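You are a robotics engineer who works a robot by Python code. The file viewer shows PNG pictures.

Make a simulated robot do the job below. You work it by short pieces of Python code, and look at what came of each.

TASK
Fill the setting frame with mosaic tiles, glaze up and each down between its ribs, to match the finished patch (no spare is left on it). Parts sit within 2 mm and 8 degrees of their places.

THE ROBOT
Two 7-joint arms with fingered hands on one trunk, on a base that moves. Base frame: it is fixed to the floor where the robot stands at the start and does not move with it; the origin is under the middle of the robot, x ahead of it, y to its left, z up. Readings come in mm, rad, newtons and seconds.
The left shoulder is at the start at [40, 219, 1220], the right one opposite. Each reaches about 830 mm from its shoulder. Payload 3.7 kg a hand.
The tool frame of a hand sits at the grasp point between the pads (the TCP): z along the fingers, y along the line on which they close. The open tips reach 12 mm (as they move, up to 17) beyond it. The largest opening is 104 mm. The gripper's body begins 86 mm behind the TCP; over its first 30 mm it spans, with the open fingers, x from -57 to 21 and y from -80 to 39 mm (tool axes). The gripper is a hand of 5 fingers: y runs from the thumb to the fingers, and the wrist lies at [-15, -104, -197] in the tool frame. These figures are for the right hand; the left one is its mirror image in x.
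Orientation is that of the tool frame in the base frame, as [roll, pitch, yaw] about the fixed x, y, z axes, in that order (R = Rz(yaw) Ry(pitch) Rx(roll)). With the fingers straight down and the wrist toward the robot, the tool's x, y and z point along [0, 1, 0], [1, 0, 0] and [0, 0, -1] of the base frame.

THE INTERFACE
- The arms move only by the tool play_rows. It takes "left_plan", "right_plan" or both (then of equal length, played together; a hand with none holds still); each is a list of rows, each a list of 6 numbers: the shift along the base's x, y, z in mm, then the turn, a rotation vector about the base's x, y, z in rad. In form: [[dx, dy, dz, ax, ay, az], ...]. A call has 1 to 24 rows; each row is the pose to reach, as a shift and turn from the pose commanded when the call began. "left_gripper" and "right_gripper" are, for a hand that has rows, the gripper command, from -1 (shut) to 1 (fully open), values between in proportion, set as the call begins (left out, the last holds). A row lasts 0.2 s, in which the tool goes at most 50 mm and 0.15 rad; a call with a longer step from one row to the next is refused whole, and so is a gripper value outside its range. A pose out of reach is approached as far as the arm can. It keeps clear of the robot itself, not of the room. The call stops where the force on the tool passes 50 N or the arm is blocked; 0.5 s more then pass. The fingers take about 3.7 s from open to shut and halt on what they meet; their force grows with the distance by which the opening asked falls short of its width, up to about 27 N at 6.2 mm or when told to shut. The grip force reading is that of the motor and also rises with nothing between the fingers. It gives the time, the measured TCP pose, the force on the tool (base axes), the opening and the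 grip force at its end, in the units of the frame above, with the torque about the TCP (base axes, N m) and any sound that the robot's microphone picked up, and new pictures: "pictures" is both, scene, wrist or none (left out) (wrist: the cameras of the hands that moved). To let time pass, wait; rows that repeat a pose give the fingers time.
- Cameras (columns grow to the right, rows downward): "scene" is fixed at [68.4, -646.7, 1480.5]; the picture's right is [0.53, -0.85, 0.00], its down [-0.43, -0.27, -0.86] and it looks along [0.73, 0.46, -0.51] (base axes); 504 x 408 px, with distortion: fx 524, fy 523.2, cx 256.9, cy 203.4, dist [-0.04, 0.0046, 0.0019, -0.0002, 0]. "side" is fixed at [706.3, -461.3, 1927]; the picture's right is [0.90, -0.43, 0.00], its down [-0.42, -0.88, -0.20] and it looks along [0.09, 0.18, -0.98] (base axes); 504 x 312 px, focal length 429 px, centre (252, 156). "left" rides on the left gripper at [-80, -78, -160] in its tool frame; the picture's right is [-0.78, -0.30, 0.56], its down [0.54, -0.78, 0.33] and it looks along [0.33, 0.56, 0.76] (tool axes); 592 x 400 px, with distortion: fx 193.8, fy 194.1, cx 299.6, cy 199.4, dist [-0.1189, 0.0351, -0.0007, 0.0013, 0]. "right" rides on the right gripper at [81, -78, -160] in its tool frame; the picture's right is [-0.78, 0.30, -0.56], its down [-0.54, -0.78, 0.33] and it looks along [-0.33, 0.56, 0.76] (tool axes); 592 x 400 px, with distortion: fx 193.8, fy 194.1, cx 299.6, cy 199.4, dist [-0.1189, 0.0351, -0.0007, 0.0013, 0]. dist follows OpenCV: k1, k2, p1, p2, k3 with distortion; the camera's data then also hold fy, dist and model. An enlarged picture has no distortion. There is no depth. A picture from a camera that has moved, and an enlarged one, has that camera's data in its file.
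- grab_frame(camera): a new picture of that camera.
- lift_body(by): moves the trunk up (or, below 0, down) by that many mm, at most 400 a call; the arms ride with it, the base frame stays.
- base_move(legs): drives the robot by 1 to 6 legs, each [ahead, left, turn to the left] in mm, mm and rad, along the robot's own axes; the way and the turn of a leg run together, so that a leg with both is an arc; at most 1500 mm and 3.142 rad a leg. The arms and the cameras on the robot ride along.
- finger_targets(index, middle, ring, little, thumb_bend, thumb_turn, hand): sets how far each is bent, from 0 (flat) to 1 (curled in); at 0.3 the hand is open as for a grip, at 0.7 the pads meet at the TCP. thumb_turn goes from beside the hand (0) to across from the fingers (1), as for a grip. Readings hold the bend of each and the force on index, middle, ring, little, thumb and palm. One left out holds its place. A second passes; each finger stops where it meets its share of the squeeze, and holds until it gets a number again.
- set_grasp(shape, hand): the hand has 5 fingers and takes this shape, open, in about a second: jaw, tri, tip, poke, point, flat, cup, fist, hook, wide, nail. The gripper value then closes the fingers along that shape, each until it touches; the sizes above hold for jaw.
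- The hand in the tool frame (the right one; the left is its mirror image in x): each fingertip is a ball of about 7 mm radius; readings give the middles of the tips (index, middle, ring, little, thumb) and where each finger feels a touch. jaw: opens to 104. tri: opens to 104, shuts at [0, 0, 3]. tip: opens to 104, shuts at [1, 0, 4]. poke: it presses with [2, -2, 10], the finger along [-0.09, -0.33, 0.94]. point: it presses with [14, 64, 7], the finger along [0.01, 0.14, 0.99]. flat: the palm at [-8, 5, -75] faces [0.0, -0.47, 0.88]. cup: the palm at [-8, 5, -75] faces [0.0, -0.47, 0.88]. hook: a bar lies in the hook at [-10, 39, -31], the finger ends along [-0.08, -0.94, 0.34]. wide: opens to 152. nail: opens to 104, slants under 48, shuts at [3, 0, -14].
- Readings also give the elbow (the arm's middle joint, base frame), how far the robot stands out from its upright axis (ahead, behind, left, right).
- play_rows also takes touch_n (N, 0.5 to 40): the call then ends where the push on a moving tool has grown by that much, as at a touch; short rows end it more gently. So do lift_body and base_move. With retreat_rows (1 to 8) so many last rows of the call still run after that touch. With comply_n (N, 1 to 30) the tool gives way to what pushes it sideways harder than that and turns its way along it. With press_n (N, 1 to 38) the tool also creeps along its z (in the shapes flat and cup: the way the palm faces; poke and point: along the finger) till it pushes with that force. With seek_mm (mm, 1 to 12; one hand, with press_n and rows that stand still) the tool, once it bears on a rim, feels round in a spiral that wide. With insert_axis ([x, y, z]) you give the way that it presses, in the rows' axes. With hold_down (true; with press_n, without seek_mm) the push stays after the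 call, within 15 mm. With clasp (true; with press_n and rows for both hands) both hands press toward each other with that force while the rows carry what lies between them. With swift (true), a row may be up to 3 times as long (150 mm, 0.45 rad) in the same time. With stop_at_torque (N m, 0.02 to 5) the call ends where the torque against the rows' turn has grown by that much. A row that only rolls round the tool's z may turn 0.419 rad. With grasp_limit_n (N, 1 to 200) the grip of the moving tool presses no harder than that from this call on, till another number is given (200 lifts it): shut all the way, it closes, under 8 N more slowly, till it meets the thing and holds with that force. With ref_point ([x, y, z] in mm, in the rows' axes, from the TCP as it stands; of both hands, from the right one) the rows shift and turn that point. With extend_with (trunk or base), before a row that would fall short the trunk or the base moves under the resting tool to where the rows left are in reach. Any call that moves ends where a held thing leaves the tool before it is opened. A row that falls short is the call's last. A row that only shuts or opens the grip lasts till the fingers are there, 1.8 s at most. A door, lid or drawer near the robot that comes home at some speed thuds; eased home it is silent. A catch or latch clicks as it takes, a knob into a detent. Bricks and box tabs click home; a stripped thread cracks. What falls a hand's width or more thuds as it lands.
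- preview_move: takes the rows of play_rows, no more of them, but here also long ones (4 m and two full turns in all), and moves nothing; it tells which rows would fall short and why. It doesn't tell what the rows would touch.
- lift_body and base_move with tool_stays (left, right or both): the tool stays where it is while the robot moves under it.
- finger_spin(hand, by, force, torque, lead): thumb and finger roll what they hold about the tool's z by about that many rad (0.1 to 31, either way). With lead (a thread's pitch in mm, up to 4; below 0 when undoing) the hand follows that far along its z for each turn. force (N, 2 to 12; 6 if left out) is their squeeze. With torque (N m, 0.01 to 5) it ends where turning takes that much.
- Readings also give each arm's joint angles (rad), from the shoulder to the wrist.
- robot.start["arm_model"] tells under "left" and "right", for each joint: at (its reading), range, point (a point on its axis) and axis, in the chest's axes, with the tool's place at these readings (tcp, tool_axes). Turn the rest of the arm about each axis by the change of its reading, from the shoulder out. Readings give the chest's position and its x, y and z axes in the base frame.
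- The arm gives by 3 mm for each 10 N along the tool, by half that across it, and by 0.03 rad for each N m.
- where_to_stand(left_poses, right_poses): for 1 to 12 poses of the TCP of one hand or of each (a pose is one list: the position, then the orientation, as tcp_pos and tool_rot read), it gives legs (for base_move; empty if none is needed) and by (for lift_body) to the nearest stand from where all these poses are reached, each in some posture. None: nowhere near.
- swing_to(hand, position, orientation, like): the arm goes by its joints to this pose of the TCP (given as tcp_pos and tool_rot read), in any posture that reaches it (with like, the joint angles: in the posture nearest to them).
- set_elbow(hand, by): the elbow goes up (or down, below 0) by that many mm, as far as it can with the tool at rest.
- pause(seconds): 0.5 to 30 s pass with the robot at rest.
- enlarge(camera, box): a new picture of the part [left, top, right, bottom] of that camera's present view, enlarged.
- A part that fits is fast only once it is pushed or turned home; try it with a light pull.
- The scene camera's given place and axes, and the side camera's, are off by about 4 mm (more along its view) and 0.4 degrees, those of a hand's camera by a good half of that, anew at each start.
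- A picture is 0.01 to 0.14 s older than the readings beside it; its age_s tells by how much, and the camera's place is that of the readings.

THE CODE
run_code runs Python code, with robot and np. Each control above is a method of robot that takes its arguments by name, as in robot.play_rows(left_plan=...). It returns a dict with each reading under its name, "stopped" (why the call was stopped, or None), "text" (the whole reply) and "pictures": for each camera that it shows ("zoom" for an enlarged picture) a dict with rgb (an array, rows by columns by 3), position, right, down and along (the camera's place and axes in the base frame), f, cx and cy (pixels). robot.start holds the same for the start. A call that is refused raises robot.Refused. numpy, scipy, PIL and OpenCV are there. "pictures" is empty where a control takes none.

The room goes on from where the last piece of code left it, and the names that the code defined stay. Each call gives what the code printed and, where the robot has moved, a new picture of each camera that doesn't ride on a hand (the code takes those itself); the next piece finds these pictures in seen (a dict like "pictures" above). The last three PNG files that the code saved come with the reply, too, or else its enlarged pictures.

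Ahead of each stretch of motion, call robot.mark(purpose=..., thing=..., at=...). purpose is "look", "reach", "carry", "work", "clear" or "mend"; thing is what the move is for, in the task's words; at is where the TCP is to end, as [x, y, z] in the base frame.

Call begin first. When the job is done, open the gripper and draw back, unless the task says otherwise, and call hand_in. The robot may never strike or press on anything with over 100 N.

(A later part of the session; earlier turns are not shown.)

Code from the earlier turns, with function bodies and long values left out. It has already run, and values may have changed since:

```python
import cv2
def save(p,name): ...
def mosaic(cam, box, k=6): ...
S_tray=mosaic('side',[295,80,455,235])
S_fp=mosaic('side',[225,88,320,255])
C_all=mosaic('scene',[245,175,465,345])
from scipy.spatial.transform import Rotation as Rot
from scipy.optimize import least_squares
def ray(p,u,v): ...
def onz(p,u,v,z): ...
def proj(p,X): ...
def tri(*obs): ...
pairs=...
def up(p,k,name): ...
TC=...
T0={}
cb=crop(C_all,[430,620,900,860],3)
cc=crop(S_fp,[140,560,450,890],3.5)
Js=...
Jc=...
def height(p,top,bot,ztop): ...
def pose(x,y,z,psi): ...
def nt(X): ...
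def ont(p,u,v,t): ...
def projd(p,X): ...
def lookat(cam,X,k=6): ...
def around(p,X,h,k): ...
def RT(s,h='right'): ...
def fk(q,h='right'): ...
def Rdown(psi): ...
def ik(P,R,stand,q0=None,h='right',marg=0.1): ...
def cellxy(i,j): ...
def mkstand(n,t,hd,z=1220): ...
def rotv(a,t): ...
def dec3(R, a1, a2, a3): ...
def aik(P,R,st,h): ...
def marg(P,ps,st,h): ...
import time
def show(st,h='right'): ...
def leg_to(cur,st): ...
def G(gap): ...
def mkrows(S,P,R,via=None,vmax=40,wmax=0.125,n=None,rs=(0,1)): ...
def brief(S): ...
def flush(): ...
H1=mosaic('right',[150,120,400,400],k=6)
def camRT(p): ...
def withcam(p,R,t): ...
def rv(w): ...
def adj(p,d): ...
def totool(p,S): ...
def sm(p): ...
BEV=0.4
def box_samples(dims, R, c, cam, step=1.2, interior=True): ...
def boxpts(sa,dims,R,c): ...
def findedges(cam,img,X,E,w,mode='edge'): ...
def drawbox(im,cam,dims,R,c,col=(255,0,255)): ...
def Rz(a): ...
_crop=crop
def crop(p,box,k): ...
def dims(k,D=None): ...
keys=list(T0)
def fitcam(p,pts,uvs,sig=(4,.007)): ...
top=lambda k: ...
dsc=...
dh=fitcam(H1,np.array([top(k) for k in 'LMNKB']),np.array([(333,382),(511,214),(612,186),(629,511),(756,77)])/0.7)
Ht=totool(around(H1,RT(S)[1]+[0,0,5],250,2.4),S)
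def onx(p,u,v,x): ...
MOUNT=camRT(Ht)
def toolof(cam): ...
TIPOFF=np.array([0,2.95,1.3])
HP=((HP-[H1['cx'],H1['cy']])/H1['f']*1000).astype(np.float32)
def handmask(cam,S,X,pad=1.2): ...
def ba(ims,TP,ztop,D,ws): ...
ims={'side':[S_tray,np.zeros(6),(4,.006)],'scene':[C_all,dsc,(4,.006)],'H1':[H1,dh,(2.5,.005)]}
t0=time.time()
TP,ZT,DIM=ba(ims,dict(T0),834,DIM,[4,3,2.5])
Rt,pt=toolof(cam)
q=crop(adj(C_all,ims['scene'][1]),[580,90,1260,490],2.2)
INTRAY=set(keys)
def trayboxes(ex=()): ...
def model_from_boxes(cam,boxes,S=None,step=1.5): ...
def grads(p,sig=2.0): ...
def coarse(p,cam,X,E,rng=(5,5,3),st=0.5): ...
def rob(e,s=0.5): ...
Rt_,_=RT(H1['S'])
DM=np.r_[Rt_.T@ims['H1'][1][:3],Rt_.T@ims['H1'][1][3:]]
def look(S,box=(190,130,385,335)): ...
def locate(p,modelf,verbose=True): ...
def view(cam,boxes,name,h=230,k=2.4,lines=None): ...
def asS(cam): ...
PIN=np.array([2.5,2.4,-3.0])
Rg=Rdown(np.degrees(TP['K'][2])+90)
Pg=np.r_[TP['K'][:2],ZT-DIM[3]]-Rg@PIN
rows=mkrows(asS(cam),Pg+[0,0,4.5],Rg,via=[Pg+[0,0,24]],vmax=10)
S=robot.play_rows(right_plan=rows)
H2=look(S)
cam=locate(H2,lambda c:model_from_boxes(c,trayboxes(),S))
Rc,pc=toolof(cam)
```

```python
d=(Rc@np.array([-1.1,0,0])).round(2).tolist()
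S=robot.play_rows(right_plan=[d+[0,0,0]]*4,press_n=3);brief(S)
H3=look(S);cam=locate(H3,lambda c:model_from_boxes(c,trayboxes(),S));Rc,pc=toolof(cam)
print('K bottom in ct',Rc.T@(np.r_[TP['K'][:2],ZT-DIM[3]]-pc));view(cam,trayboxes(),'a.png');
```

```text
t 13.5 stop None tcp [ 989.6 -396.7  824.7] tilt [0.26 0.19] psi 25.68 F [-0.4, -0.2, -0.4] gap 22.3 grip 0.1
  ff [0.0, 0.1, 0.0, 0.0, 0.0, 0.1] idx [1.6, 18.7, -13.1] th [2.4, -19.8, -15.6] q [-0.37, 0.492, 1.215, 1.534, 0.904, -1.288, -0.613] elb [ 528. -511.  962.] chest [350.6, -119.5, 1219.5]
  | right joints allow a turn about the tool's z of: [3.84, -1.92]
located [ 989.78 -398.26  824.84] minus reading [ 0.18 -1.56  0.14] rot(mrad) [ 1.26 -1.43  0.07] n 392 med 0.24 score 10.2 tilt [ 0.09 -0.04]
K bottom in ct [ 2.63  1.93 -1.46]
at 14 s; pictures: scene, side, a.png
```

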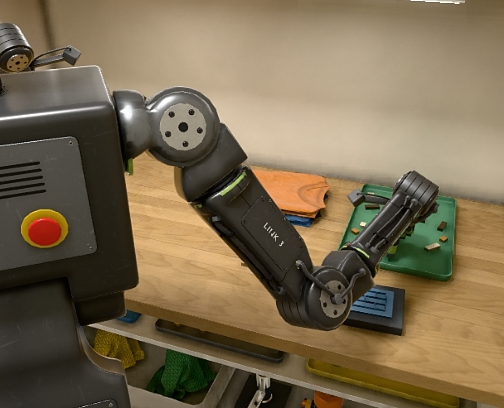

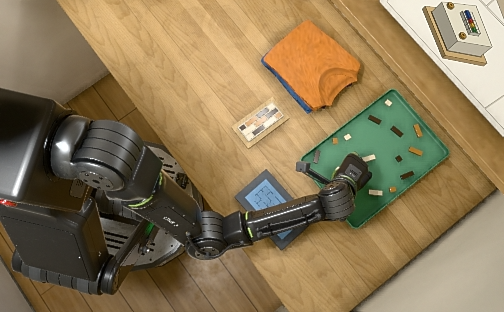

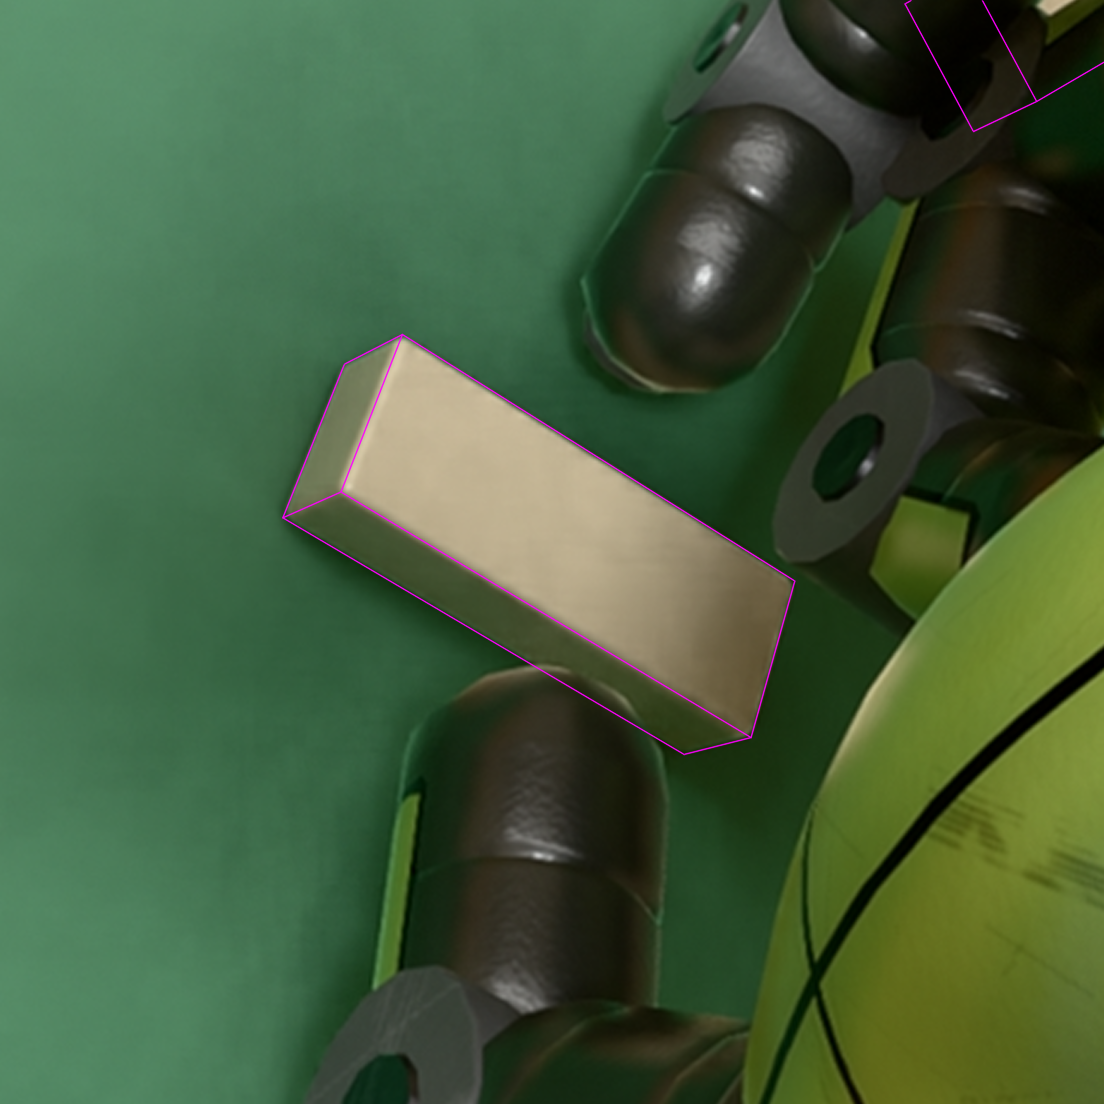

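```python
Z6=[0,0,0,0,0,0]
S=robot.play_rows(right_plan=[Z6]*5,press_n=3);brief(S)
H4=look(S);cam=locate(H4,lambda c:model_from_boxes(c,trayboxes(),S));Rc,pc=toolof(cam)
print('K bottom in ct',Rc.T@(np.r_[TP['K'][:2],ZT-DIM[3]]-pc));view(cam,trayboxes(),'a.png');
```

```text
t 15.0 stop None tcp [ 989.1 -395.8  817.7] tilt [0.26 0.19] psi 25.68 F [-0.3, 0.6, 0.9] gap 22.3 grip 0.0
  ff [0.4, 0.1, 0.0, 0.0, 0.1, 0.0] idx [1.9, 19.4, -14.2] th [2.4, -19.8, -15.6] q [-0.367, 0.487, 1.208, 1.518, 0.902, -1.272, -0.625] elb [ 527. -511.  966.] chest [350.6, -119.5, 1219.5]
  | right_touch: [[5.8, 15.2, -6.4], -, -, -, -]
  | right joints allow a turn about the tool's z of: [3.665, -1.745]
located [ 989.22 -398.33  818.26] minus reading [ 0.12 -2.53  0.56] rot(mrad) [ 4.85 -2.98 -0.28] n 377 med 0.23 score 10.3 tilt [ 0.01 -0.13]
K bottom in ct [ 2.43  2.46 -8.05]
at 15 s; pictures: scene, side, a.png
```

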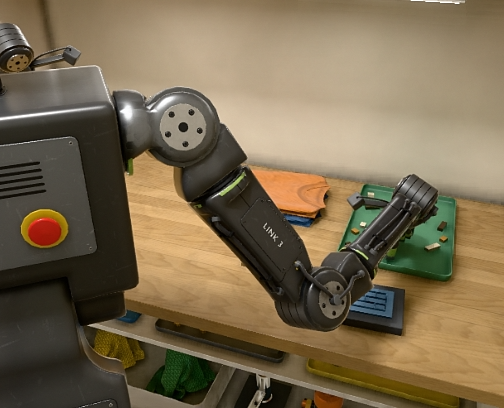

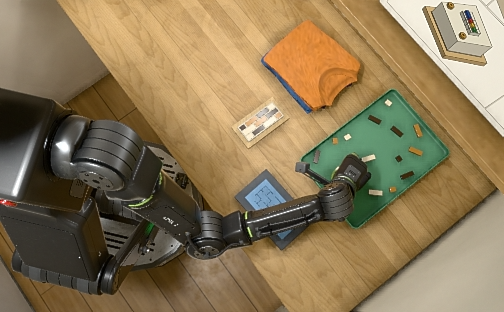

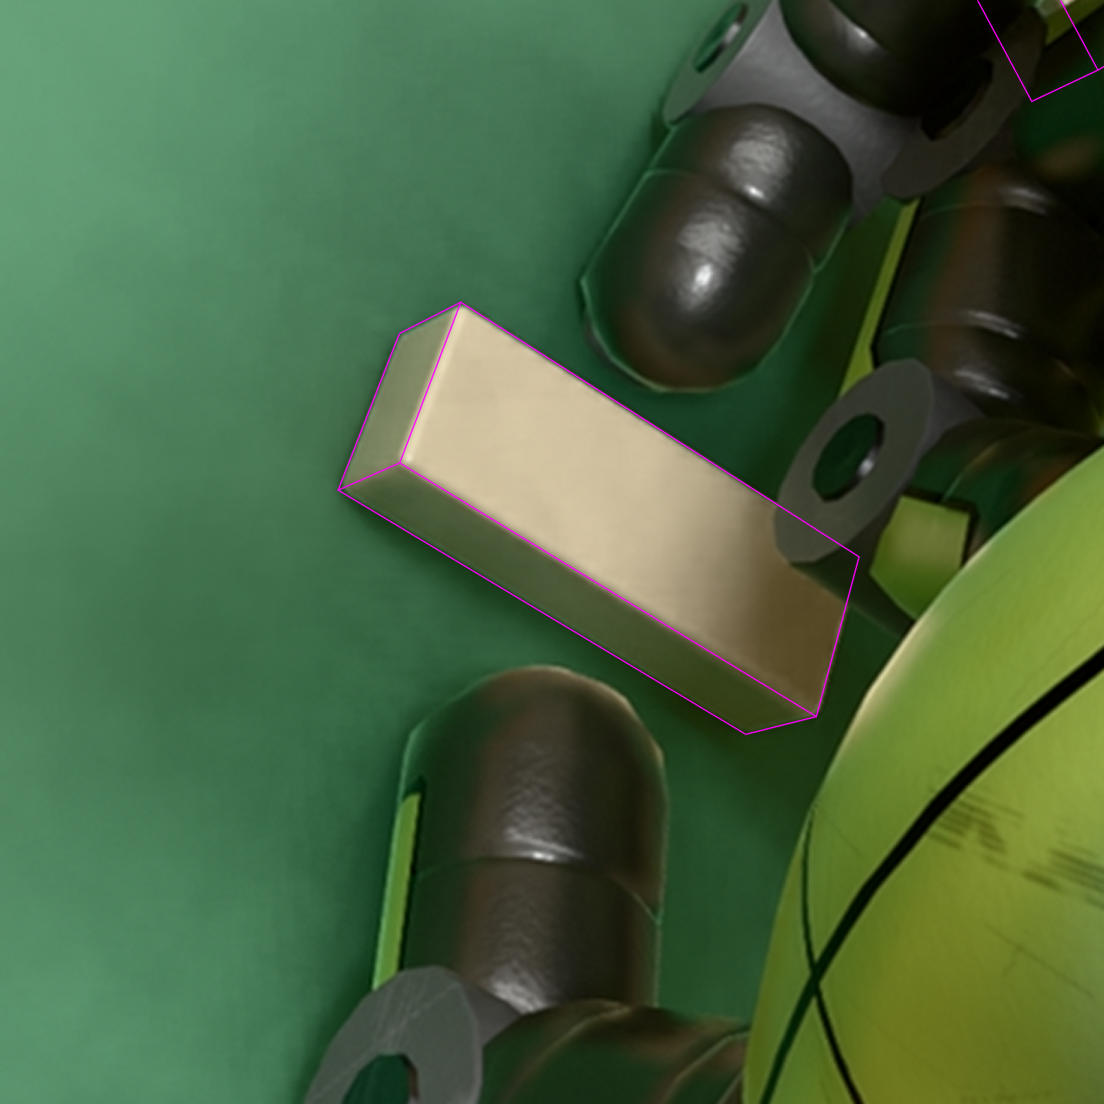

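```python
TIPOFF=np.array([1.55,1.4,-1.6])
def fit_tile(cam,S,dm,R0,c0,sig_t=(2,2,2),sig_r=(.1,.1,.1),rng=(2.5,2.5,0),verbose=True,ws=(7,5,3,3)):
    # pose of one tile; corrections in the tile's own axes
    img=sm(cam);x=np.zeros(6)
    def samples(R,c):
        sa=box_samples(dm,R,c,cam,step=0.6);X=boxpts(sa,dm,R,c)
        ok=(sa[:,10]*cam['f']/np.linalg.norm(c-cam['position'])>4.5)
        if S is not None: ok&=handmask(cam,S,X,pad=0.8)
        return sa[ok],X[ok]
    if rng is not None:
        best=None
        for a in np.radians([0,-3,3,-6,6]):
            R=R0@Rz(a);sa,X=samples(R,c0);dd,sc=coarse(cam,cam,X,sa[:,3:6]@R.T,rng=rng,st=0.33)
            if best is None or sc>best[0]: best=(sc,a,dd)
        x[:3]=R0.T@(-best[2]);x[5]=best[1]
    pose=lambda x:(R0@rv(x[3:]),c0+R0@x[:3])
    for w in ws:
        R,c=pose(x);sa,X=samples(R,c);uv,n,ok=findedges(cam,img,X,sa[:,3:6]@R.T,w)
        wt=np.where(sa[:,2]==-1,0.7,1)*np.where(sa[:,9]==1,1,0.5);sa,uv,n=sa[ok],uv[ok],n[ok]*wt[ok,None]
        f=lambda x:np.r_[rob(((proj(cam,boxpts(sa,dm,*pose(x)))-uv)*n).sum(1),0.6 if w<5 else 1.5),x[:3]/np.array(sig_t),x[3:]/np.array(sig_r)]
        s=least_squares(f,x,x_scale='jac',max_nfev=25);x=s.x
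    R,c=pose(x);e=((proj(cam,boxpts(sa,dm,R,c))-uv)*n).sum(1)
    if verbose: print('  tile fit: shift',x[:3],'rot deg',np.degrees(x[3:]),'n',len(e),'med',np.median(np.abs(e)).round(2))
    return R,c
def ctcam(p): return withcam(p,*MOUNT)
RUP=np.diag([-1.,1,-1])   # tile axes (long, across, up) in the tool frame
d=(Rc@np.array([-1.3,1.3,-1.9])).round(2).tolist()
S=robot.play_rows(right_plan=[d+[0,0,0]]*6,right_gripper=-1,grasp_limit_n=5);brief(S)
INTRAY.discard('K')
H5=look(S);cam=locate(H5,lambda c:model_from_boxes(c,trayboxes(),S));Rc,pc=toolof(cam)
c0=Rc.T@(np.r_[TP['K'][:2],ZT-DIM[3]/2]-pc);print('expected centre',c0)
Rh,ch=fit_tile(ctcam(H5),S,dims('K'),RUP,c0);print(ch);view(ctcam(H5),[(dims('K'),Rh,ch)],'a.png');
```

```text
t 16.6 stop None tcp [ 991.  -397.6  819.8] tilt [0.26 0.19] psi 25.68 F [1.1, -0.3, 1.1] gap 6.6 grip 4.7
  ff [4.7, 0.0, 0.1, 0.1, 4.6, 0.0] idx [2.4, 10.5, -12.5] th [2.9, -13.1, -15.2] q [-0.367, 0.494, 1.21, 1.515, 0.904, -1.276, -0.623] elb [ 532. -509.  968.] chest [350.6, -119.5, 1219.5]
  | right_touch: [[1.1, 3.9, -10.2], -, -, -, [2.1, -8.5, -11.4]]
  | right joints allow a turn about the tool's z of: [3.665, -1.745]
located [ 991.08 -399.28  819.98] minus reading [ 0.08 -1.68  0.18] rot(mrad) [ 5.58 -2.13 -0.56] n 311 med 0.25 score 10.6 tilt [-0.   -0.13]
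expected centre [  4.09   1.19 -10.15]
  tile fit: shift [-1.22 -2.96  0.81] rot deg [ 2.26 -1.12 -1.19] n 128 med 0.12
[  5.32  -1.77 -10.96]
at 17 s; pictures: scene, side, a.png
```

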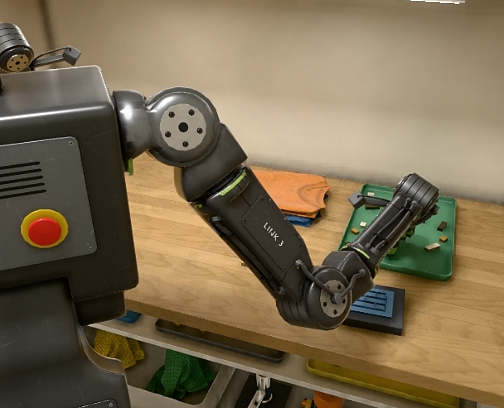

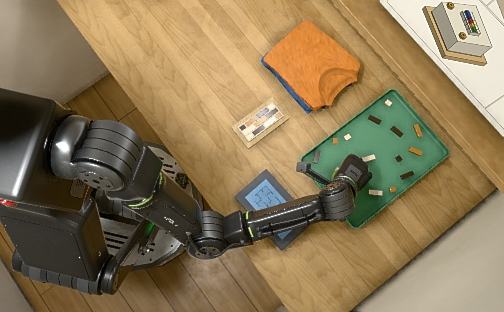

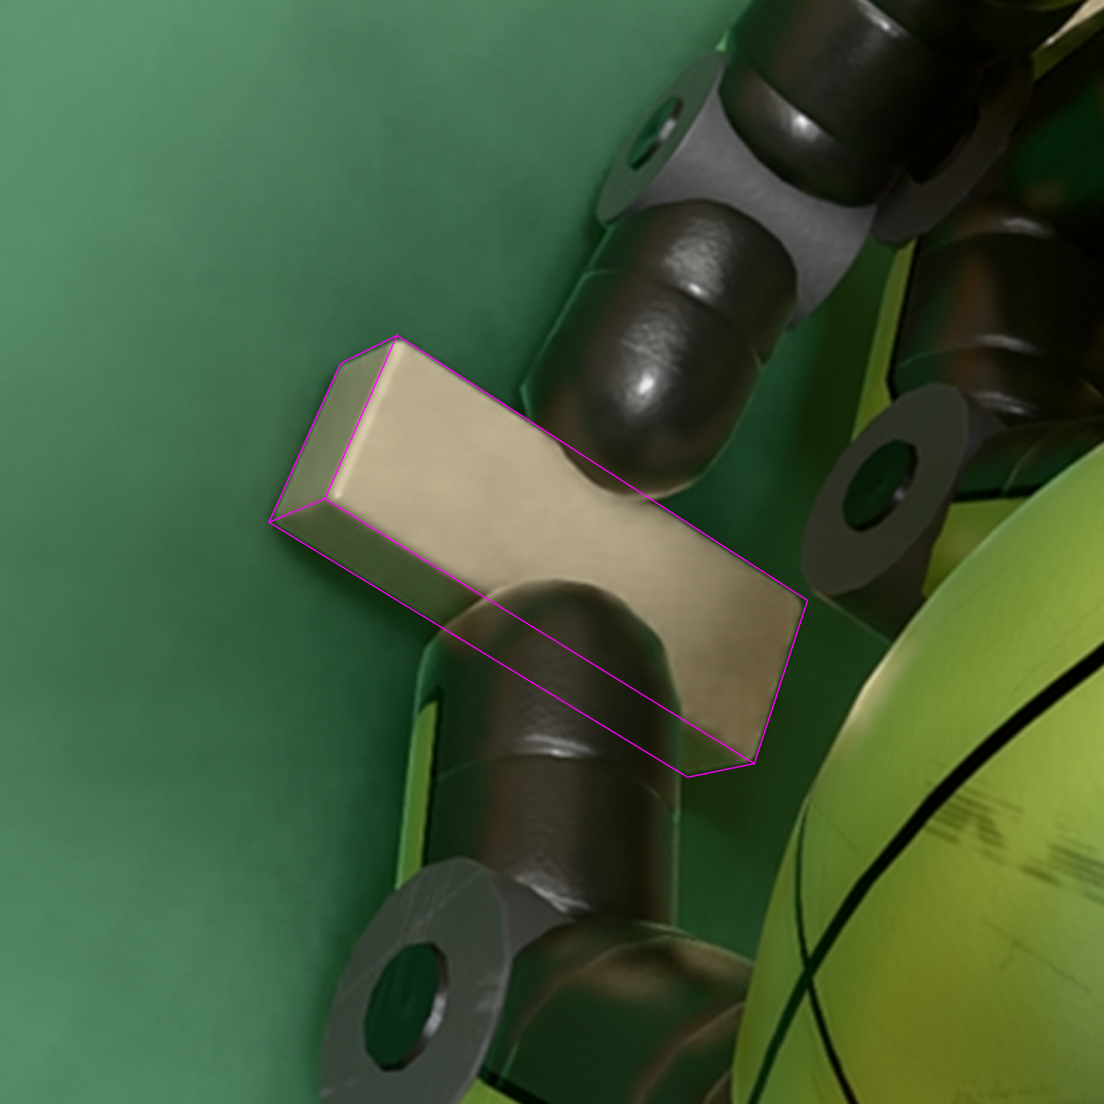

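```python
cam5=cam;INTRAY.add('K')
for Hh in (H2,H3,H4):
    c_=locate(Hh,lambda c:model_from_boxes(c,trayboxes(),Hh['S']),False)
    fit_tile(c_,Hh['S'],dims('K'),Rz(TP['K'][2]),np.r_[TP['K'][:2],ZT-DIM[3]/2],rng=None)
INTRAY.discard('K')
Rw,cw=fit_tile(cam5,S,dims('K'),Rz(TP['K'][2]),np.r_[TP['K'][:2],ZT-DIM[3]/2],sig_t=(2,3,.02),sig_r=(.001,.001,.1),rng=(3,3,0))
print(Rc.T@(cw-pc))
Rw,cw=fit_tile(cam5,S,dims('K'),Rz(TP['K'][2]),np.r_[TP['K'][:2],ZT-DIM[3]/2],sig_t=(2,3,.02),sig_r=(.1,.1,.1),rng=(3,3,0))
print(Rc.T@(cw-pc))
DSIDE=ims['side'][1];DSC=ims['scene'][1]
P=[];ij=[]
for k in Jc:
    X,e=tri((adj(cc,DSIDE),*Js[k]),(adj(cb,DSC),*Jc[k]));P.append(X);ij.append(k)
P=np.array(P);A=np.c_[ij,np.ones(len(ij))];s=np.linalg.lstsq(A,P,rcond=None)[0];print(s,e,np.linalg.norm(s[0]),np.linalg.norm(s[1]),np.degrees(np.arctan2(s[0,1],s[0,0])))
FC=s[2,:2];FA=np.arctan2(s[0,1],s[0,0])
for n,p_,a,b in pairs[:8]:
    X,e=tri((adj(p_,DSIDE),*a),(adj(C_all,DSC),*b));print(n,Rz(FA).T@(X-np.r_[FC,0]),e[0]*2)
for j in (-1,1):
    rows=mkrows(S,[*cellxy(-j,j),852],Rdown(16),via=[RT(S)[1]+[0,0,60],[*cellxy(-j,j),885]]);print(len(rows),robot.preview_move(right_plan=rows)['text'])
```

```text
tile fit: shift [-0.28 -0.21  0.41] rot deg [ 0.87 -0.74 -0.18] n 179 med 0.09
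  tile fit: shift [-0.26 -0.23  0.47] rot deg [ 0.98 -0.86 -0.22] n 193 med 0.09
  tile fit: shift [-0.32 -0.4   0.78] rot deg [ 0.85 -0.74 -0.29] n 185 med 0.1
  tile fit: shift [-0.96 -2.51  0.  ] rot deg [ 0.   -0.01 -0.83] n 129 med 0.31
[  5.04  -1.33 -10.15]
  tile fit: shift [-0.82 -2.51  0.  ] rot deg [ 2.32 -2.1  -1.8 ] n 129 med 0.23
[  4.9   -1.33 -10.15]
[[   5.26  -18.25   -0.05]
 [  14.86    4.29   -0.12]
 [ 788.57 -404.63  847.45]] [array([-0.02,  0.09, -0.  ]), array([ 0.02, -0.09,  0.  ])] 18.994018128270287 15.470158895867046 -73.91391517278836
blue [-69.65  35.84 843.89] [-0.16  0.46  0.04]
blue [ 69.7   35.76 843.98] [-0.04  0.17 -0.01]
blue [ 69.87 -35.43 843.37] [ 0.01 -0.04  0.  ]
blue [-69.6  -35.64 843.38] [-0.09  0.25  0.02]
grey [-89.48  54.39 839.35] [-0.13  0.36  0.04]
grey [ 89.32  54.7  839.32] [ 0.16 -0.64  0.03]
grey [ 89.02 -54.46 839.38] [-0.15  0.59 -0.03]
grey [-89.23 -54.98 839.75] [-0.31  0.85  0.1 ]
10 every row is in reach
right fingertips at the last pose, as now bent (base frame): [[788.0, -421.0, 865.0], [778.0, -437.0, 905.0], [779.0, -453.0, 913.0], [783.0, -463.0, 919.0], [766.0, -428.0, 867.0]]
9 every row is in reach
right fingertips at the last pose, as now bent (base frame): [[807.0, -376.0, 865.0], [797.0, -391.0, 905.0], [799.0, -408.0, 913.0], [802.0, -418.0, 919.0], [785.0, -382.0, 867.0]]
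at 17 s; pictures: scene, side
```

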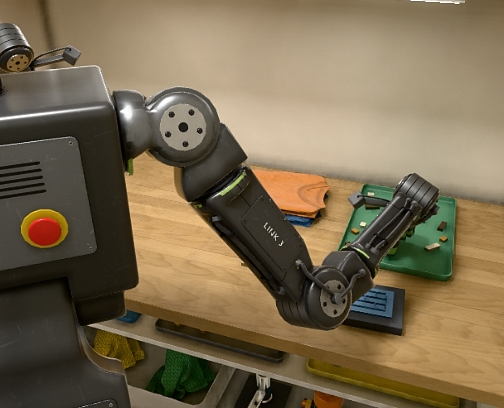

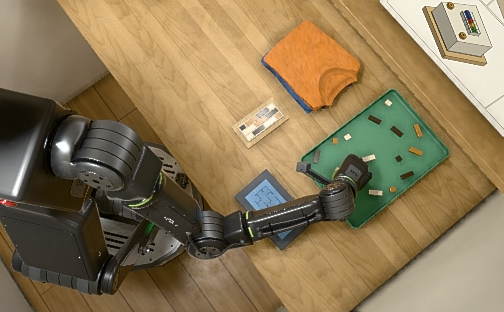

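```python
FP=dict(pl=19.0,pw=15.5,z=843.7,rh=3.8,hl=69.7,hw=35.7)
def cellxy(i,j): return FC+Rz(FA)[:2,:2]@[i*FP['pl'],j*FP['pw']]
def placepose(cell,Rh,ch,h):
    # tool pose that puts the held tile level, h above the floor of its cell
    Rg=Rz(FA)@Rh.T
    return Rg,np.r_[cellxy(*cell),FP['z']+DIM[3]/2+h]-Rg@ch
print(Rz(FA)@RUP.T-Rdown(np.degrees(FA)+90))
ch=np.array([4.7,-1.3,-10.2]);Rh=RUP@Rz(np.radians(-1))
cell=(1,-1)
robot.mark(purpose='carry',thing='long cream tile',at=placepose(cell,Rh,ch,1)[1].round().tolist())
Rg,Pg=placepose(cell,Rh,ch,11)
rows=mkrows(asS(cam5),Pg,Rg,via=[pc+[0,0,62],Pg+[0,0,36]],vmax=28);print(np.array(rows))
S=robot.play_rows(right_plan=rows);brief(S)
F1=look(S,(150,120,400,350));save(F1,'a.png')
Rh,ch=fit_tile(ctcam(F1),S,dims('K'),RUP,np.array([4.7,-1.3,-10.2]));view(ctcam(F1),[(dims('K'),Rh,ch)],'b.png');
z=lookat('scene',Pg);save(crop(z,[0,0,504,408],2.5),'c.png')
```

```text
[[ 0.  0. -0.]
 [ 0. -0. -0.]
 [ 0. -0.  0.]]
[[  -0.07   -0.01    3.15    0.     -0.     -0.  ]
 [  -1.19   -0.18   12.52    0.     -0.     -0.01]
 [  -6.56   -1.     27.22    0.     -0.     -0.02]
 [ -21.11   -3.22   43.4     0.     -0.     -0.03]
 [ -44.38   -6.78   54.94    0.     -0.     -0.04]
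 [ -69.86  -10.67   60.69    0.     -0.     -0.06]
 [ -95.9   -14.65   62.95    0.     -0.     -0.07]
 [-122.04  -18.65   63.09    0.     -0.     -0.09]
 [-148.14  -22.63   61.67    0.     -0.     -0.1 ]
 [-173.84  -26.56   57.69    0.     -0.     -0.12]
 [-194.32  -29.69   50.36    0.     -0.     -0.13]
 [-206.03  -31.48   40.23    0.     -0.     -0.14]
 [-209.31  -31.98   31.47    0.     -0.     -0.15]
 [-209.51  -32.01   28.33    0.     -0.     -0.15]]
t 20.0 stop None tcp [ 780.4 -429.3  848.6] tilt [0.16 0.35] psi 17.49 F [-0.1, 0.4, 0.6] gap 6.1 grip 5.1
  ff [5.5, 0.1, 0.0, 0.0, 5.6, 0.0] idx [3.6, 9.0, -13.6] th [2.6, -12.6, -14.6] q [-0.609, -0.075, 1.538, 2.108, 1.052, -1.405, -0.634] elb [ 347. -439.  958.] chest [349.4, -119.0, 1218.2]
  | right_touch: [[-1.2, 4.3, -7.2], -, -, -, [-0.7, -7.5, -8.4]]
  | right joints allow a turn about the tool's z of: [0.698, -3.316]
  tile fit: shift [ 1.71 -0.21 -3.87] rot deg [ -0.82 -11.26   4.02] n 113 med 0.19
at 20 s; pictures: scene, side, a.png, b.png, c.png
```

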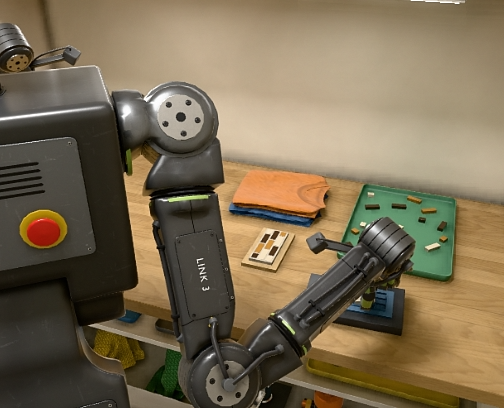

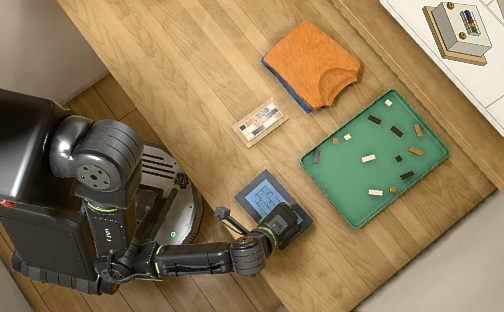

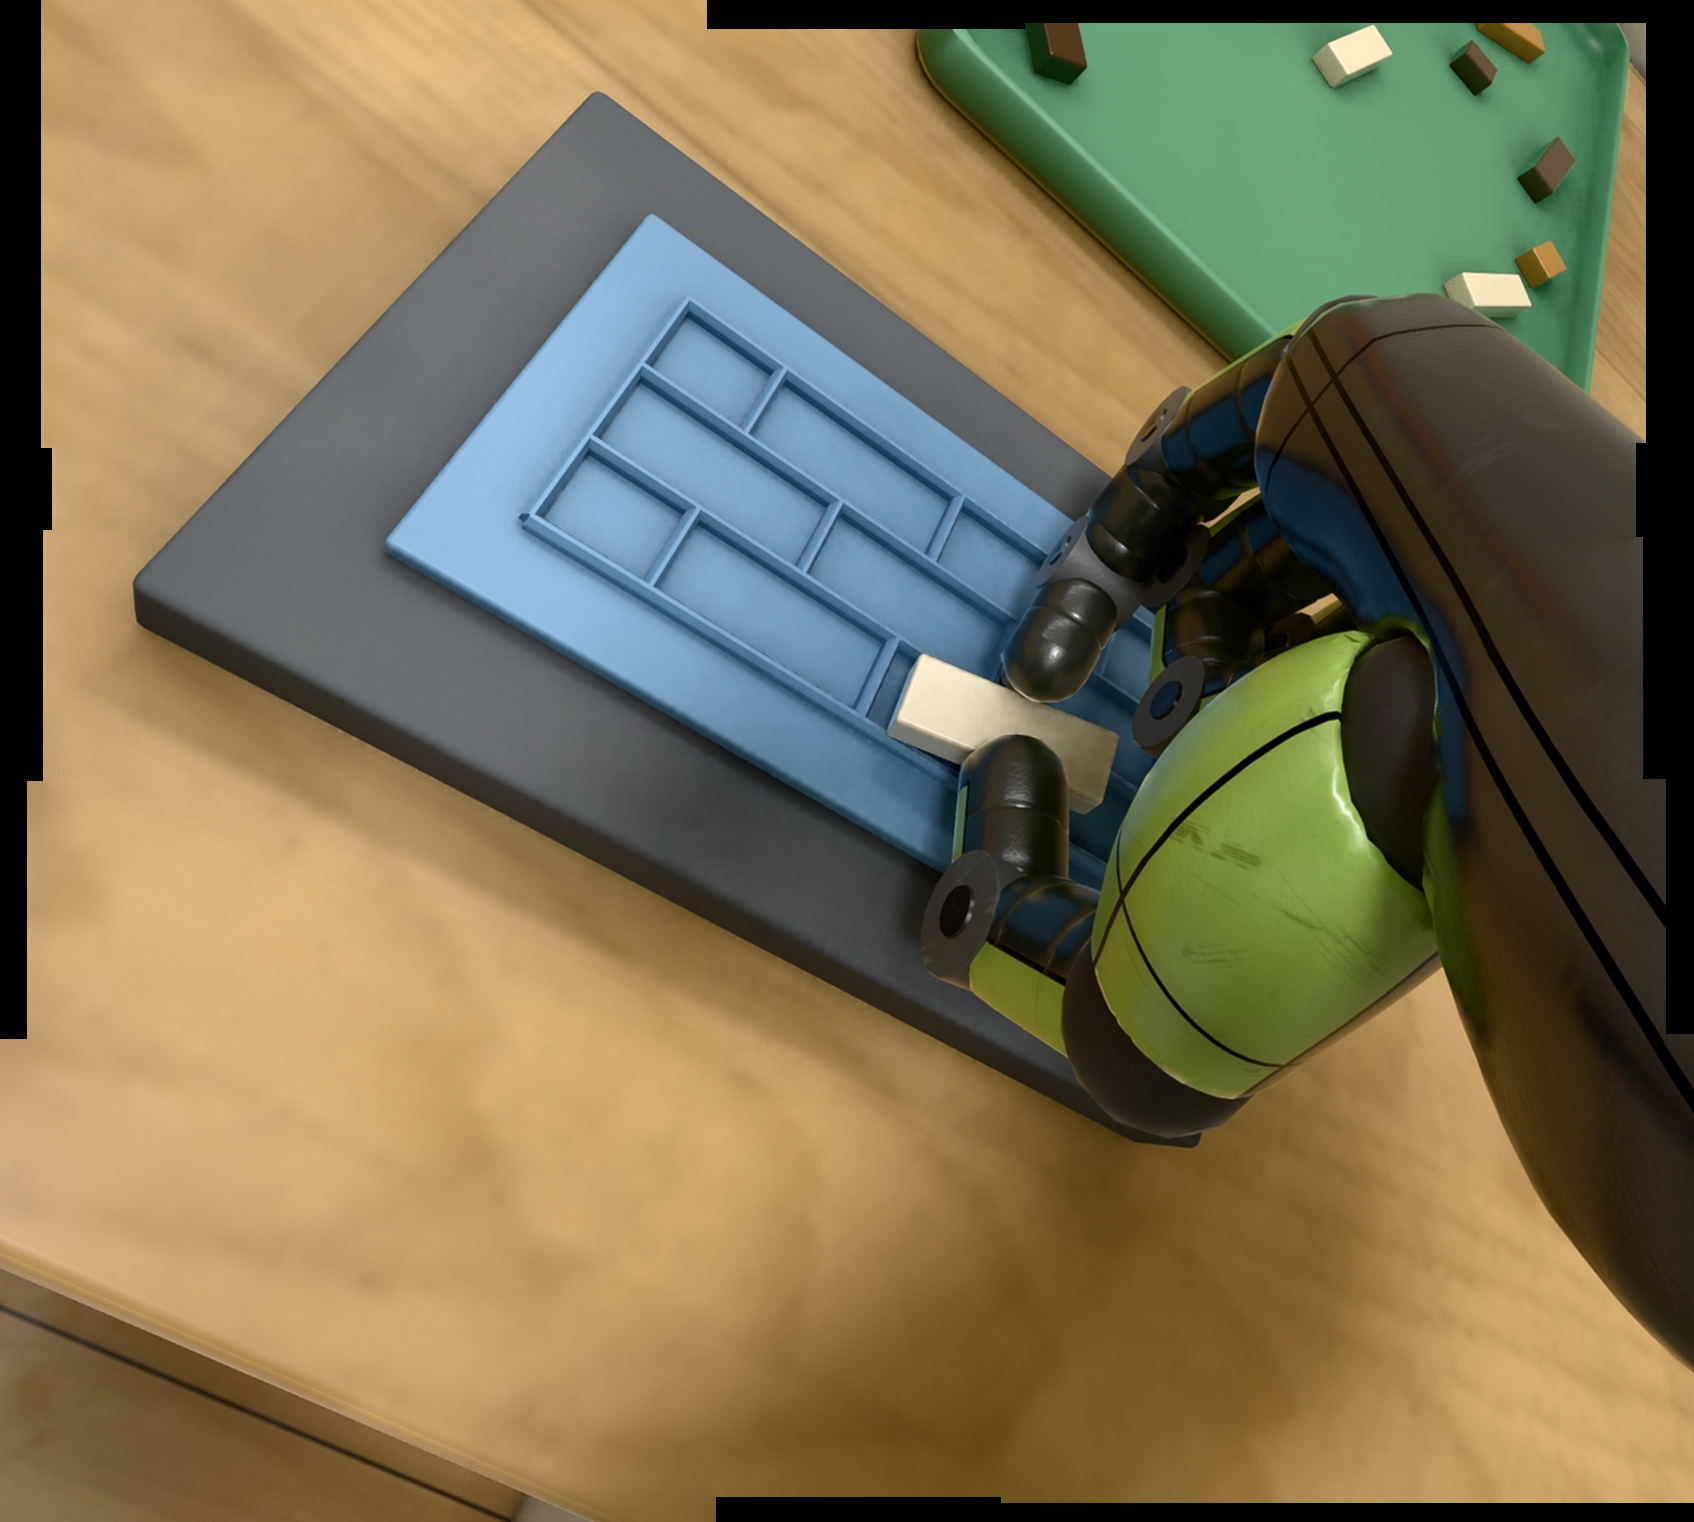

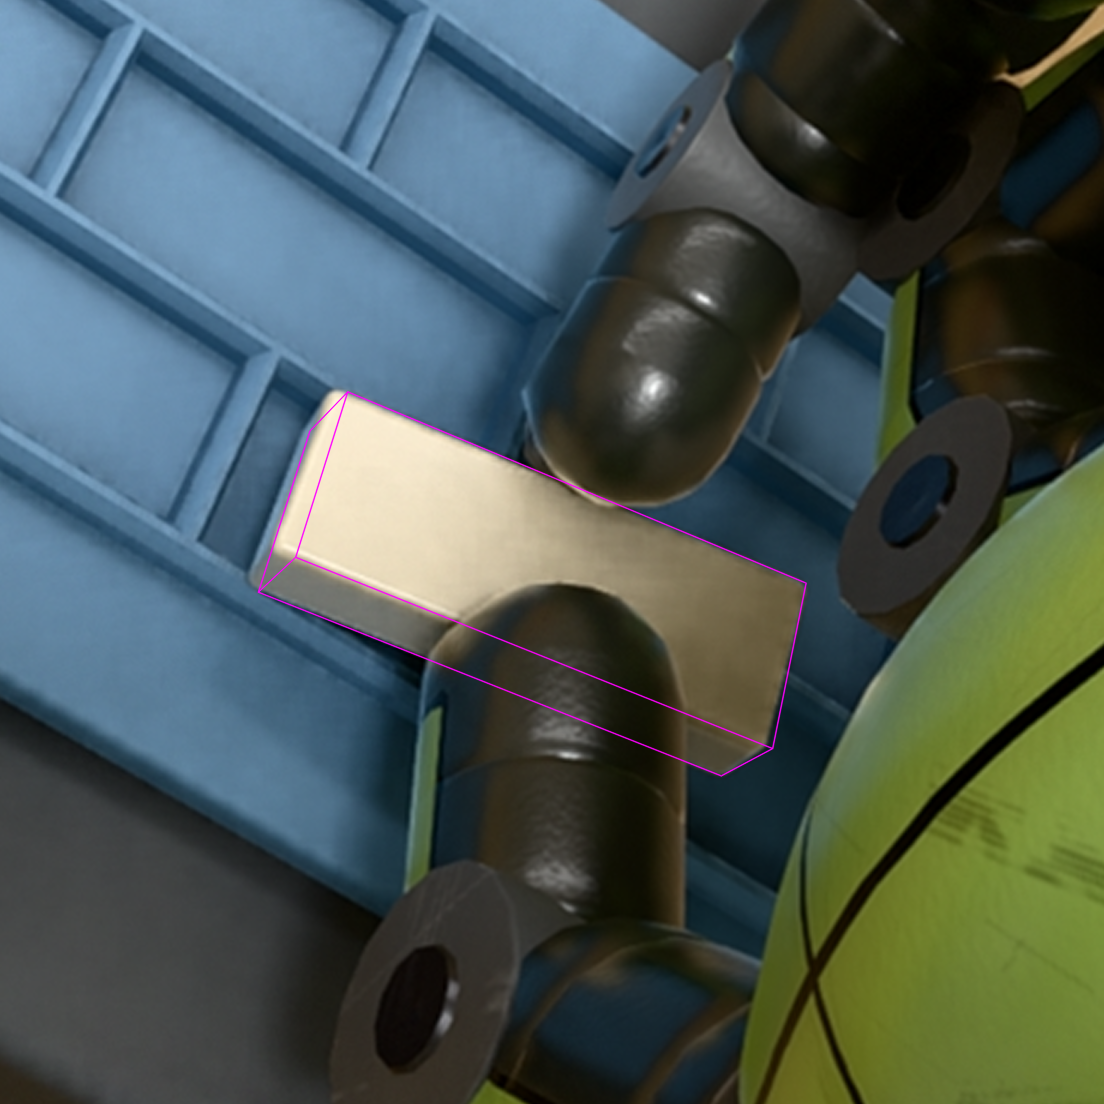

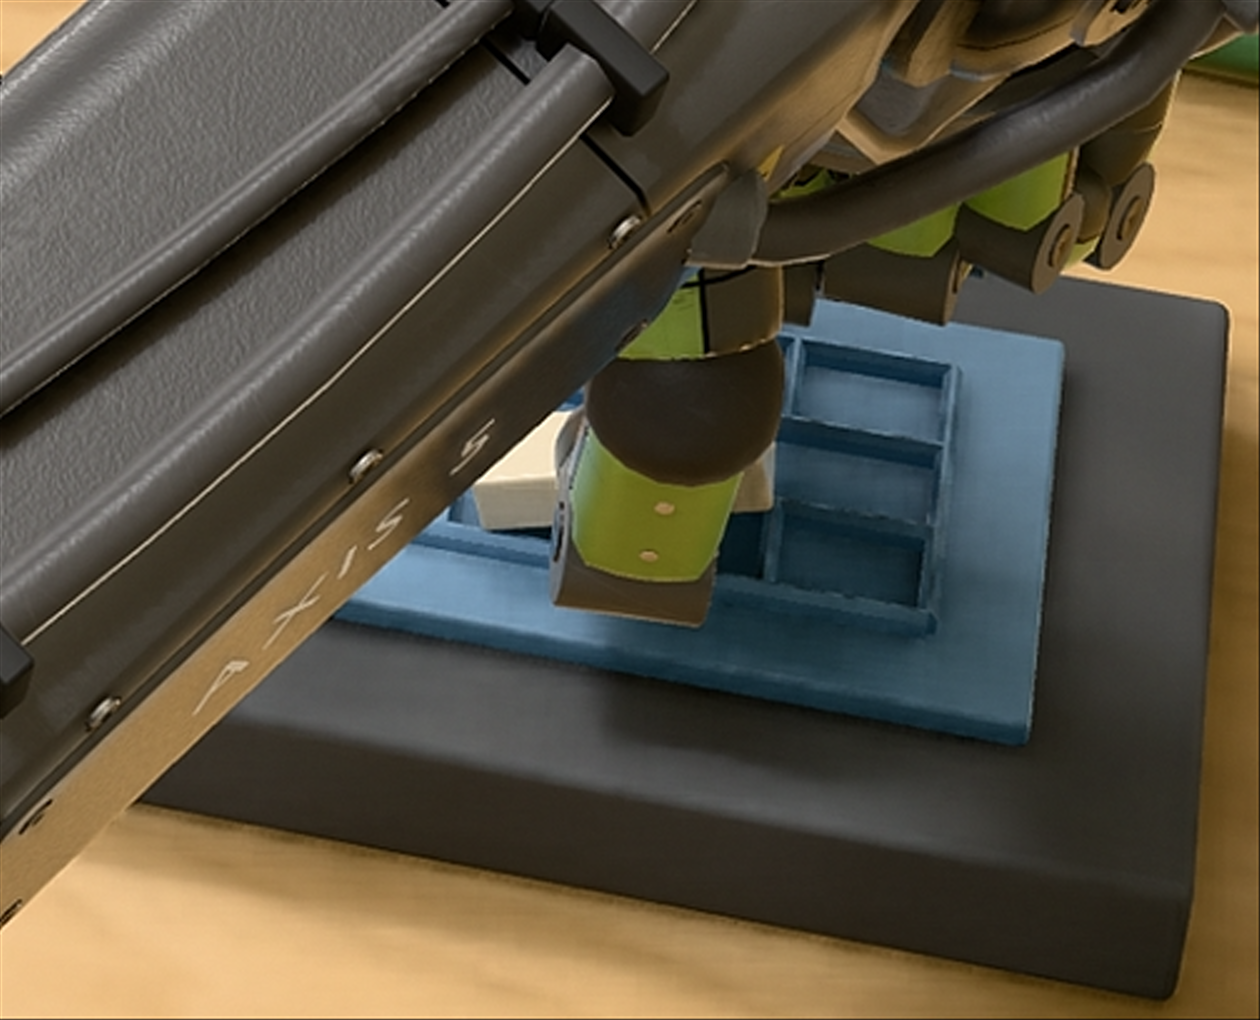

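```python
CS1=z
FP.update(pt=4.3,bl=89.3,bw=54.7,rw=2.0,he=2.2,x=FC[0],y=FC[1],a=FA)
RIBS=[(0,j,-3,3) for j in (-1.5,-.5,.5,1.5)]+[(1,i,j,j+1) for j in (-1.5,.5) for i in (-3,-2,0,2,3)]+[(1,i,-.5,.5) for i in (-3,-1,1,3)]
FK=['x','y','a','z','hl','hw','pt','bl','bw','pl','pw','rw','he','rh']
def frame_samples(cam,F,ribs=True,step=2.0):
    R=Rz(F['a']);c=np.array([F['x'],F['y'],F['z']]);o=R.T@(cam['position']-c);out={}
    sa=box_samples([2*F['hl'],2*F['hw'],F['pt']],R,c-[0,0,F['pt']/2],cam,step=step)
    out['plate']=sa[(sa[:,2]==1)]
    sa=box_samples([2*F['bl'],2*F['bw'],15],R,c-[0,0,F['pt']+7.5],cam,step=step*2)
    out['block']=sa[(sa[:,2]==1)&(sa[:,9]==1)]
    rb=[]
    if ribs:
        for ax,k,t0,t1 in RIBS:
            if ax==0:
                ts=np.concatenate([i+np.linspace(0.22,0.78,5) for i in range(-3,3)]);sg=np.sign(o[1]-k*F['pw'])
                rb+=[[t,k,0,sg,lev,ax] for t in ts for lev in (0,1,2)]
            else:
                sg=np.sign(o[0]-k*F['pl'])
                if abs(o[0]-k*F['pl'])/o[2]<0.3: continue
                rb+=[[k,t,sg,0,lev,ax] for t in t0+np.linspace(0.3,0.8,6) for lev in (0,1,2)]
    out['rib']=np.array(rb).reshape(-1,6);return out
def frame_pts(sa,F):
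    R=Rz(F['a']);c=np.array([F['x'],F['y'],F['z']]);r=sa['rib'];lev=r[:,4].astype(int)
    Xr=np.c_[r[:,0]*F['pl']+r[:,2]*(lev<2)*F['rw']/2,r[:,1]*F['pw']+r[:,3]*(lev<2)*F['rw']/2,np.array([0,F['he'],F['rh']])[lev]]@R.T+c
    X=np.vstack([boxpts(sa['plate'],[2*F['hl'],2*F['hw'],F['pt']],R,c-[0,0,F['pt']/2]),boxpts(sa['block'],[2*F['bl'],2*F['bw'],15],R,c-[0,0,F['pt']+7.5]),Xr])
    E=np.vstack([sa['plate'][:,3:6],sa['block'][:,3:6],np.eye(3)[r[:,5].astype(int)]])@R.T
    W=np.r_[np.where(sa['plate'][:,9]==1,1,.5),np.full(len(sa['block']),.6),np.array([.5,.6,.35])[lev]]
    return X,E,W
def boxocc(cam,X,b,pad=0.8):
    d,R,c=b;o=R.T@(cam['position']-c);V=(X-c)@R-o;h=np.array(d)/2+pad
    t1=(-h-o)/V;t2=(h-o)/V;lo=np.minimum(t1,t2).max(1);hi=np.maximum(t1,t2).min(1)
    return (lo<hi)&(lo<1)
PLACED={}
def frame_ok(cam,X,S,occ):
    uv=proj(cam,X);H_,W_=cam['rgb'].shape[:2];ok=(uv>8).all(1)&(uv[:,0]<W_-8)&(uv[:,1]<H_-8)
    if S is not None: ok&=handmask(cam,S,X)
    for b in occ: ok&=~boxocc(cam,X,b)
    return ok
def framemodel(S,held=None):
    def f(cam):
        X,E,W=frame_pts(frame_samples(cam,FP),FP);occ=list(PLACED.values())
        if held is not None:
            Rc,pc=toolof(cam);occ.append((held[0]+2,Rc@held[1],pc+Rc@held[2]))
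        ok=frame_ok(cam,X,S,occ);return X[ok],E[ok],W[ok]
    return f
Rh,ch=fit_tile(ctcam(F1),S,dims('K'),Rh@rv([0,-.08,0]),ch+[1,0,0],rng=None,ws=(8,7,5,3,3))
print(ch,np.degrees(Rot.from_matrix(RUP.T@Rh).as_rotvec()))
camF=locate(F1,framemodel(S,(dims('K'),Rh,ch)))
Rc,pc=toolof(camF);held=(dims('K')+2,Rc@Rh,pc+Rc@ch)
cs=[[adj(S_fp,DSIDE),np.zeros(6),(.02,2e-5)],[adj(C_all,DSC),np.zeros(6),(.1,1e-4)],[camF,np.zeros(6),(3,.005)]]
for w in (3,2.5,2):
    obs=[]
    for i,(p,d,sg) in enumerate(cs):
        cam=adj(p,d);sa=frame_samples(cam,FP,ribs=i>0);X,E,W=frame_pts(sa,FP);uv,n,ok=findedges(cam,sm(p),X,E,w)
        if i==2: ok&=frame_ok(cam,X,S,[held])
        obs.append((sa,uv,n*(W*ok)[:,None]))
    def f(x):
        F=dict(zip(FK,x));r=[]
        for i,(sa,uv,n) in enumerate(obs):
            d=x[len(FK)+6*i:][:6];r+=[rob(((proj(adj(cs[i][0],d),frame_pts(sa,F)[0])-uv)*n).sum(1)),d[:3]/cs[i][2][0],d[3:]/cs[i][2][1]]
        r.append([(F['pt']-4.3)/0.5]);return np.concatenate(r)
    s=least_squares(f,np.r_[[FP[k] for k in FK],np.concatenate([c_[1] for c_ in cs])],x_scale='jac',max_nfev=20)
    FP.update(zip(FK,s.x))
    for i in range(3): cs[i][1]=s.x[len(FK)+6*i:][:6]
    print({k:round(float(v),3) for k,v in FP.items()},np.sqrt(np.mean(s.fun**2)))
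FC=np.array([FP['x'],FP['y']]);FA=FP['a']
camF=locate(F1,framemodel(S,(dims('K'),Rh,ch)));Rc,pc=toolof(camF)
def ridges():
    R=Rz(FA);c=np.r_[FC,FP['z']+FP['rh']];sc=np.array([FP['pl'],FP['pw'],0])
    return [tuple(c+R@(sc*([t,k,0] if ax==0 else [k,t,0])) for t in (t0,t1)) for ax,k,t0,t1 in RIBS]
def incell(cell,R,c): return Rz(FA).T@(c-np.r_[cellxy(*cell),FP['z']+DIM[3]/2]),np.degrees(Rot.from_matrix(Rz(FA).T@R).as_rotvec())
print(incell(cell,Rc@Rh,pc+Rc@ch))
view(camF,[(dims('K'),Rc@Rh,pc+Rc@ch)],'a.png',lines=ridges())
q=around(adj(CS1,DSC),pc,120,5);drawbox(q['rgb'],q,dims('K'),Rc@Rh,pc+Rc@ch);save(q,'b.png')
```

```text
tile fit: shift [ 0.03 -0.81  1.37] rot deg [-0.41 -0.57 -2.44] n 108 med 0.17
[ 4.28 -2.32 -7.68] [ -0.7  -16.43   1.58]
located [ 781.46 -431.65  847.96] minus reading [ 1.06 -2.35 -0.64] rot(mrad) [ 4.6  -2.9  -2.14] n 379 med 0.35 score 10.7 tilt [-0.02  0.18]
{'pl': 6059.04, 'pw': 15.499, 'z': 844.008, 'rh': 3.725, 'hl': 69.914, 'hw': 35.89, 'pt': 4.03, 'bl': 89.649, 'bw': 54.27, 'rw': 2.124, 'he': 2.195, 'x': 788.536, 'y': -404.497, 'a': -1.29} 0.22169390793502797
{'pl': 6059.04, 'pw': -754128.446, 'z': 844.059, 'rh': 51.471, 'hl': 69.907, 'hw': 35.903, 'pt': 4.01, 'bl': 89.685, 'bw': 54.293, 'rw': 27.35, 'he': -47.803, 'x': 788.511, 'y': -404.504, 'a': -1.291} 0.10276747151657417
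{'pl': -40882727.65, 'pw': -51350282.557, 'z': 844.056, 'rh': -54243441.749, 'hl': 69.905, 'hw': 35.905, 'pt': 4.021, 'bl': 89.711, 'bw': 54.281, 'rw': 73371826.032, 'he': 37051887.729, 'x': 788.512, 'y': -404.5, 'a': -1.291} 0.09324508403933011
located [ 780.76 -431.56  849.16] minus reading [ 0.36 -2.26  0.56] rot(mrad) [ 4.74 -0.79 -1.1 ] n 131 med 0.07 score 9.5 tilt [-0.06  0.29]
(array([ 40882747.35, -51350299.9 ,         8.99]), array([ -0.47, -16.14,   3.08]))
at 20 s; pictures: a.png, b.png
```

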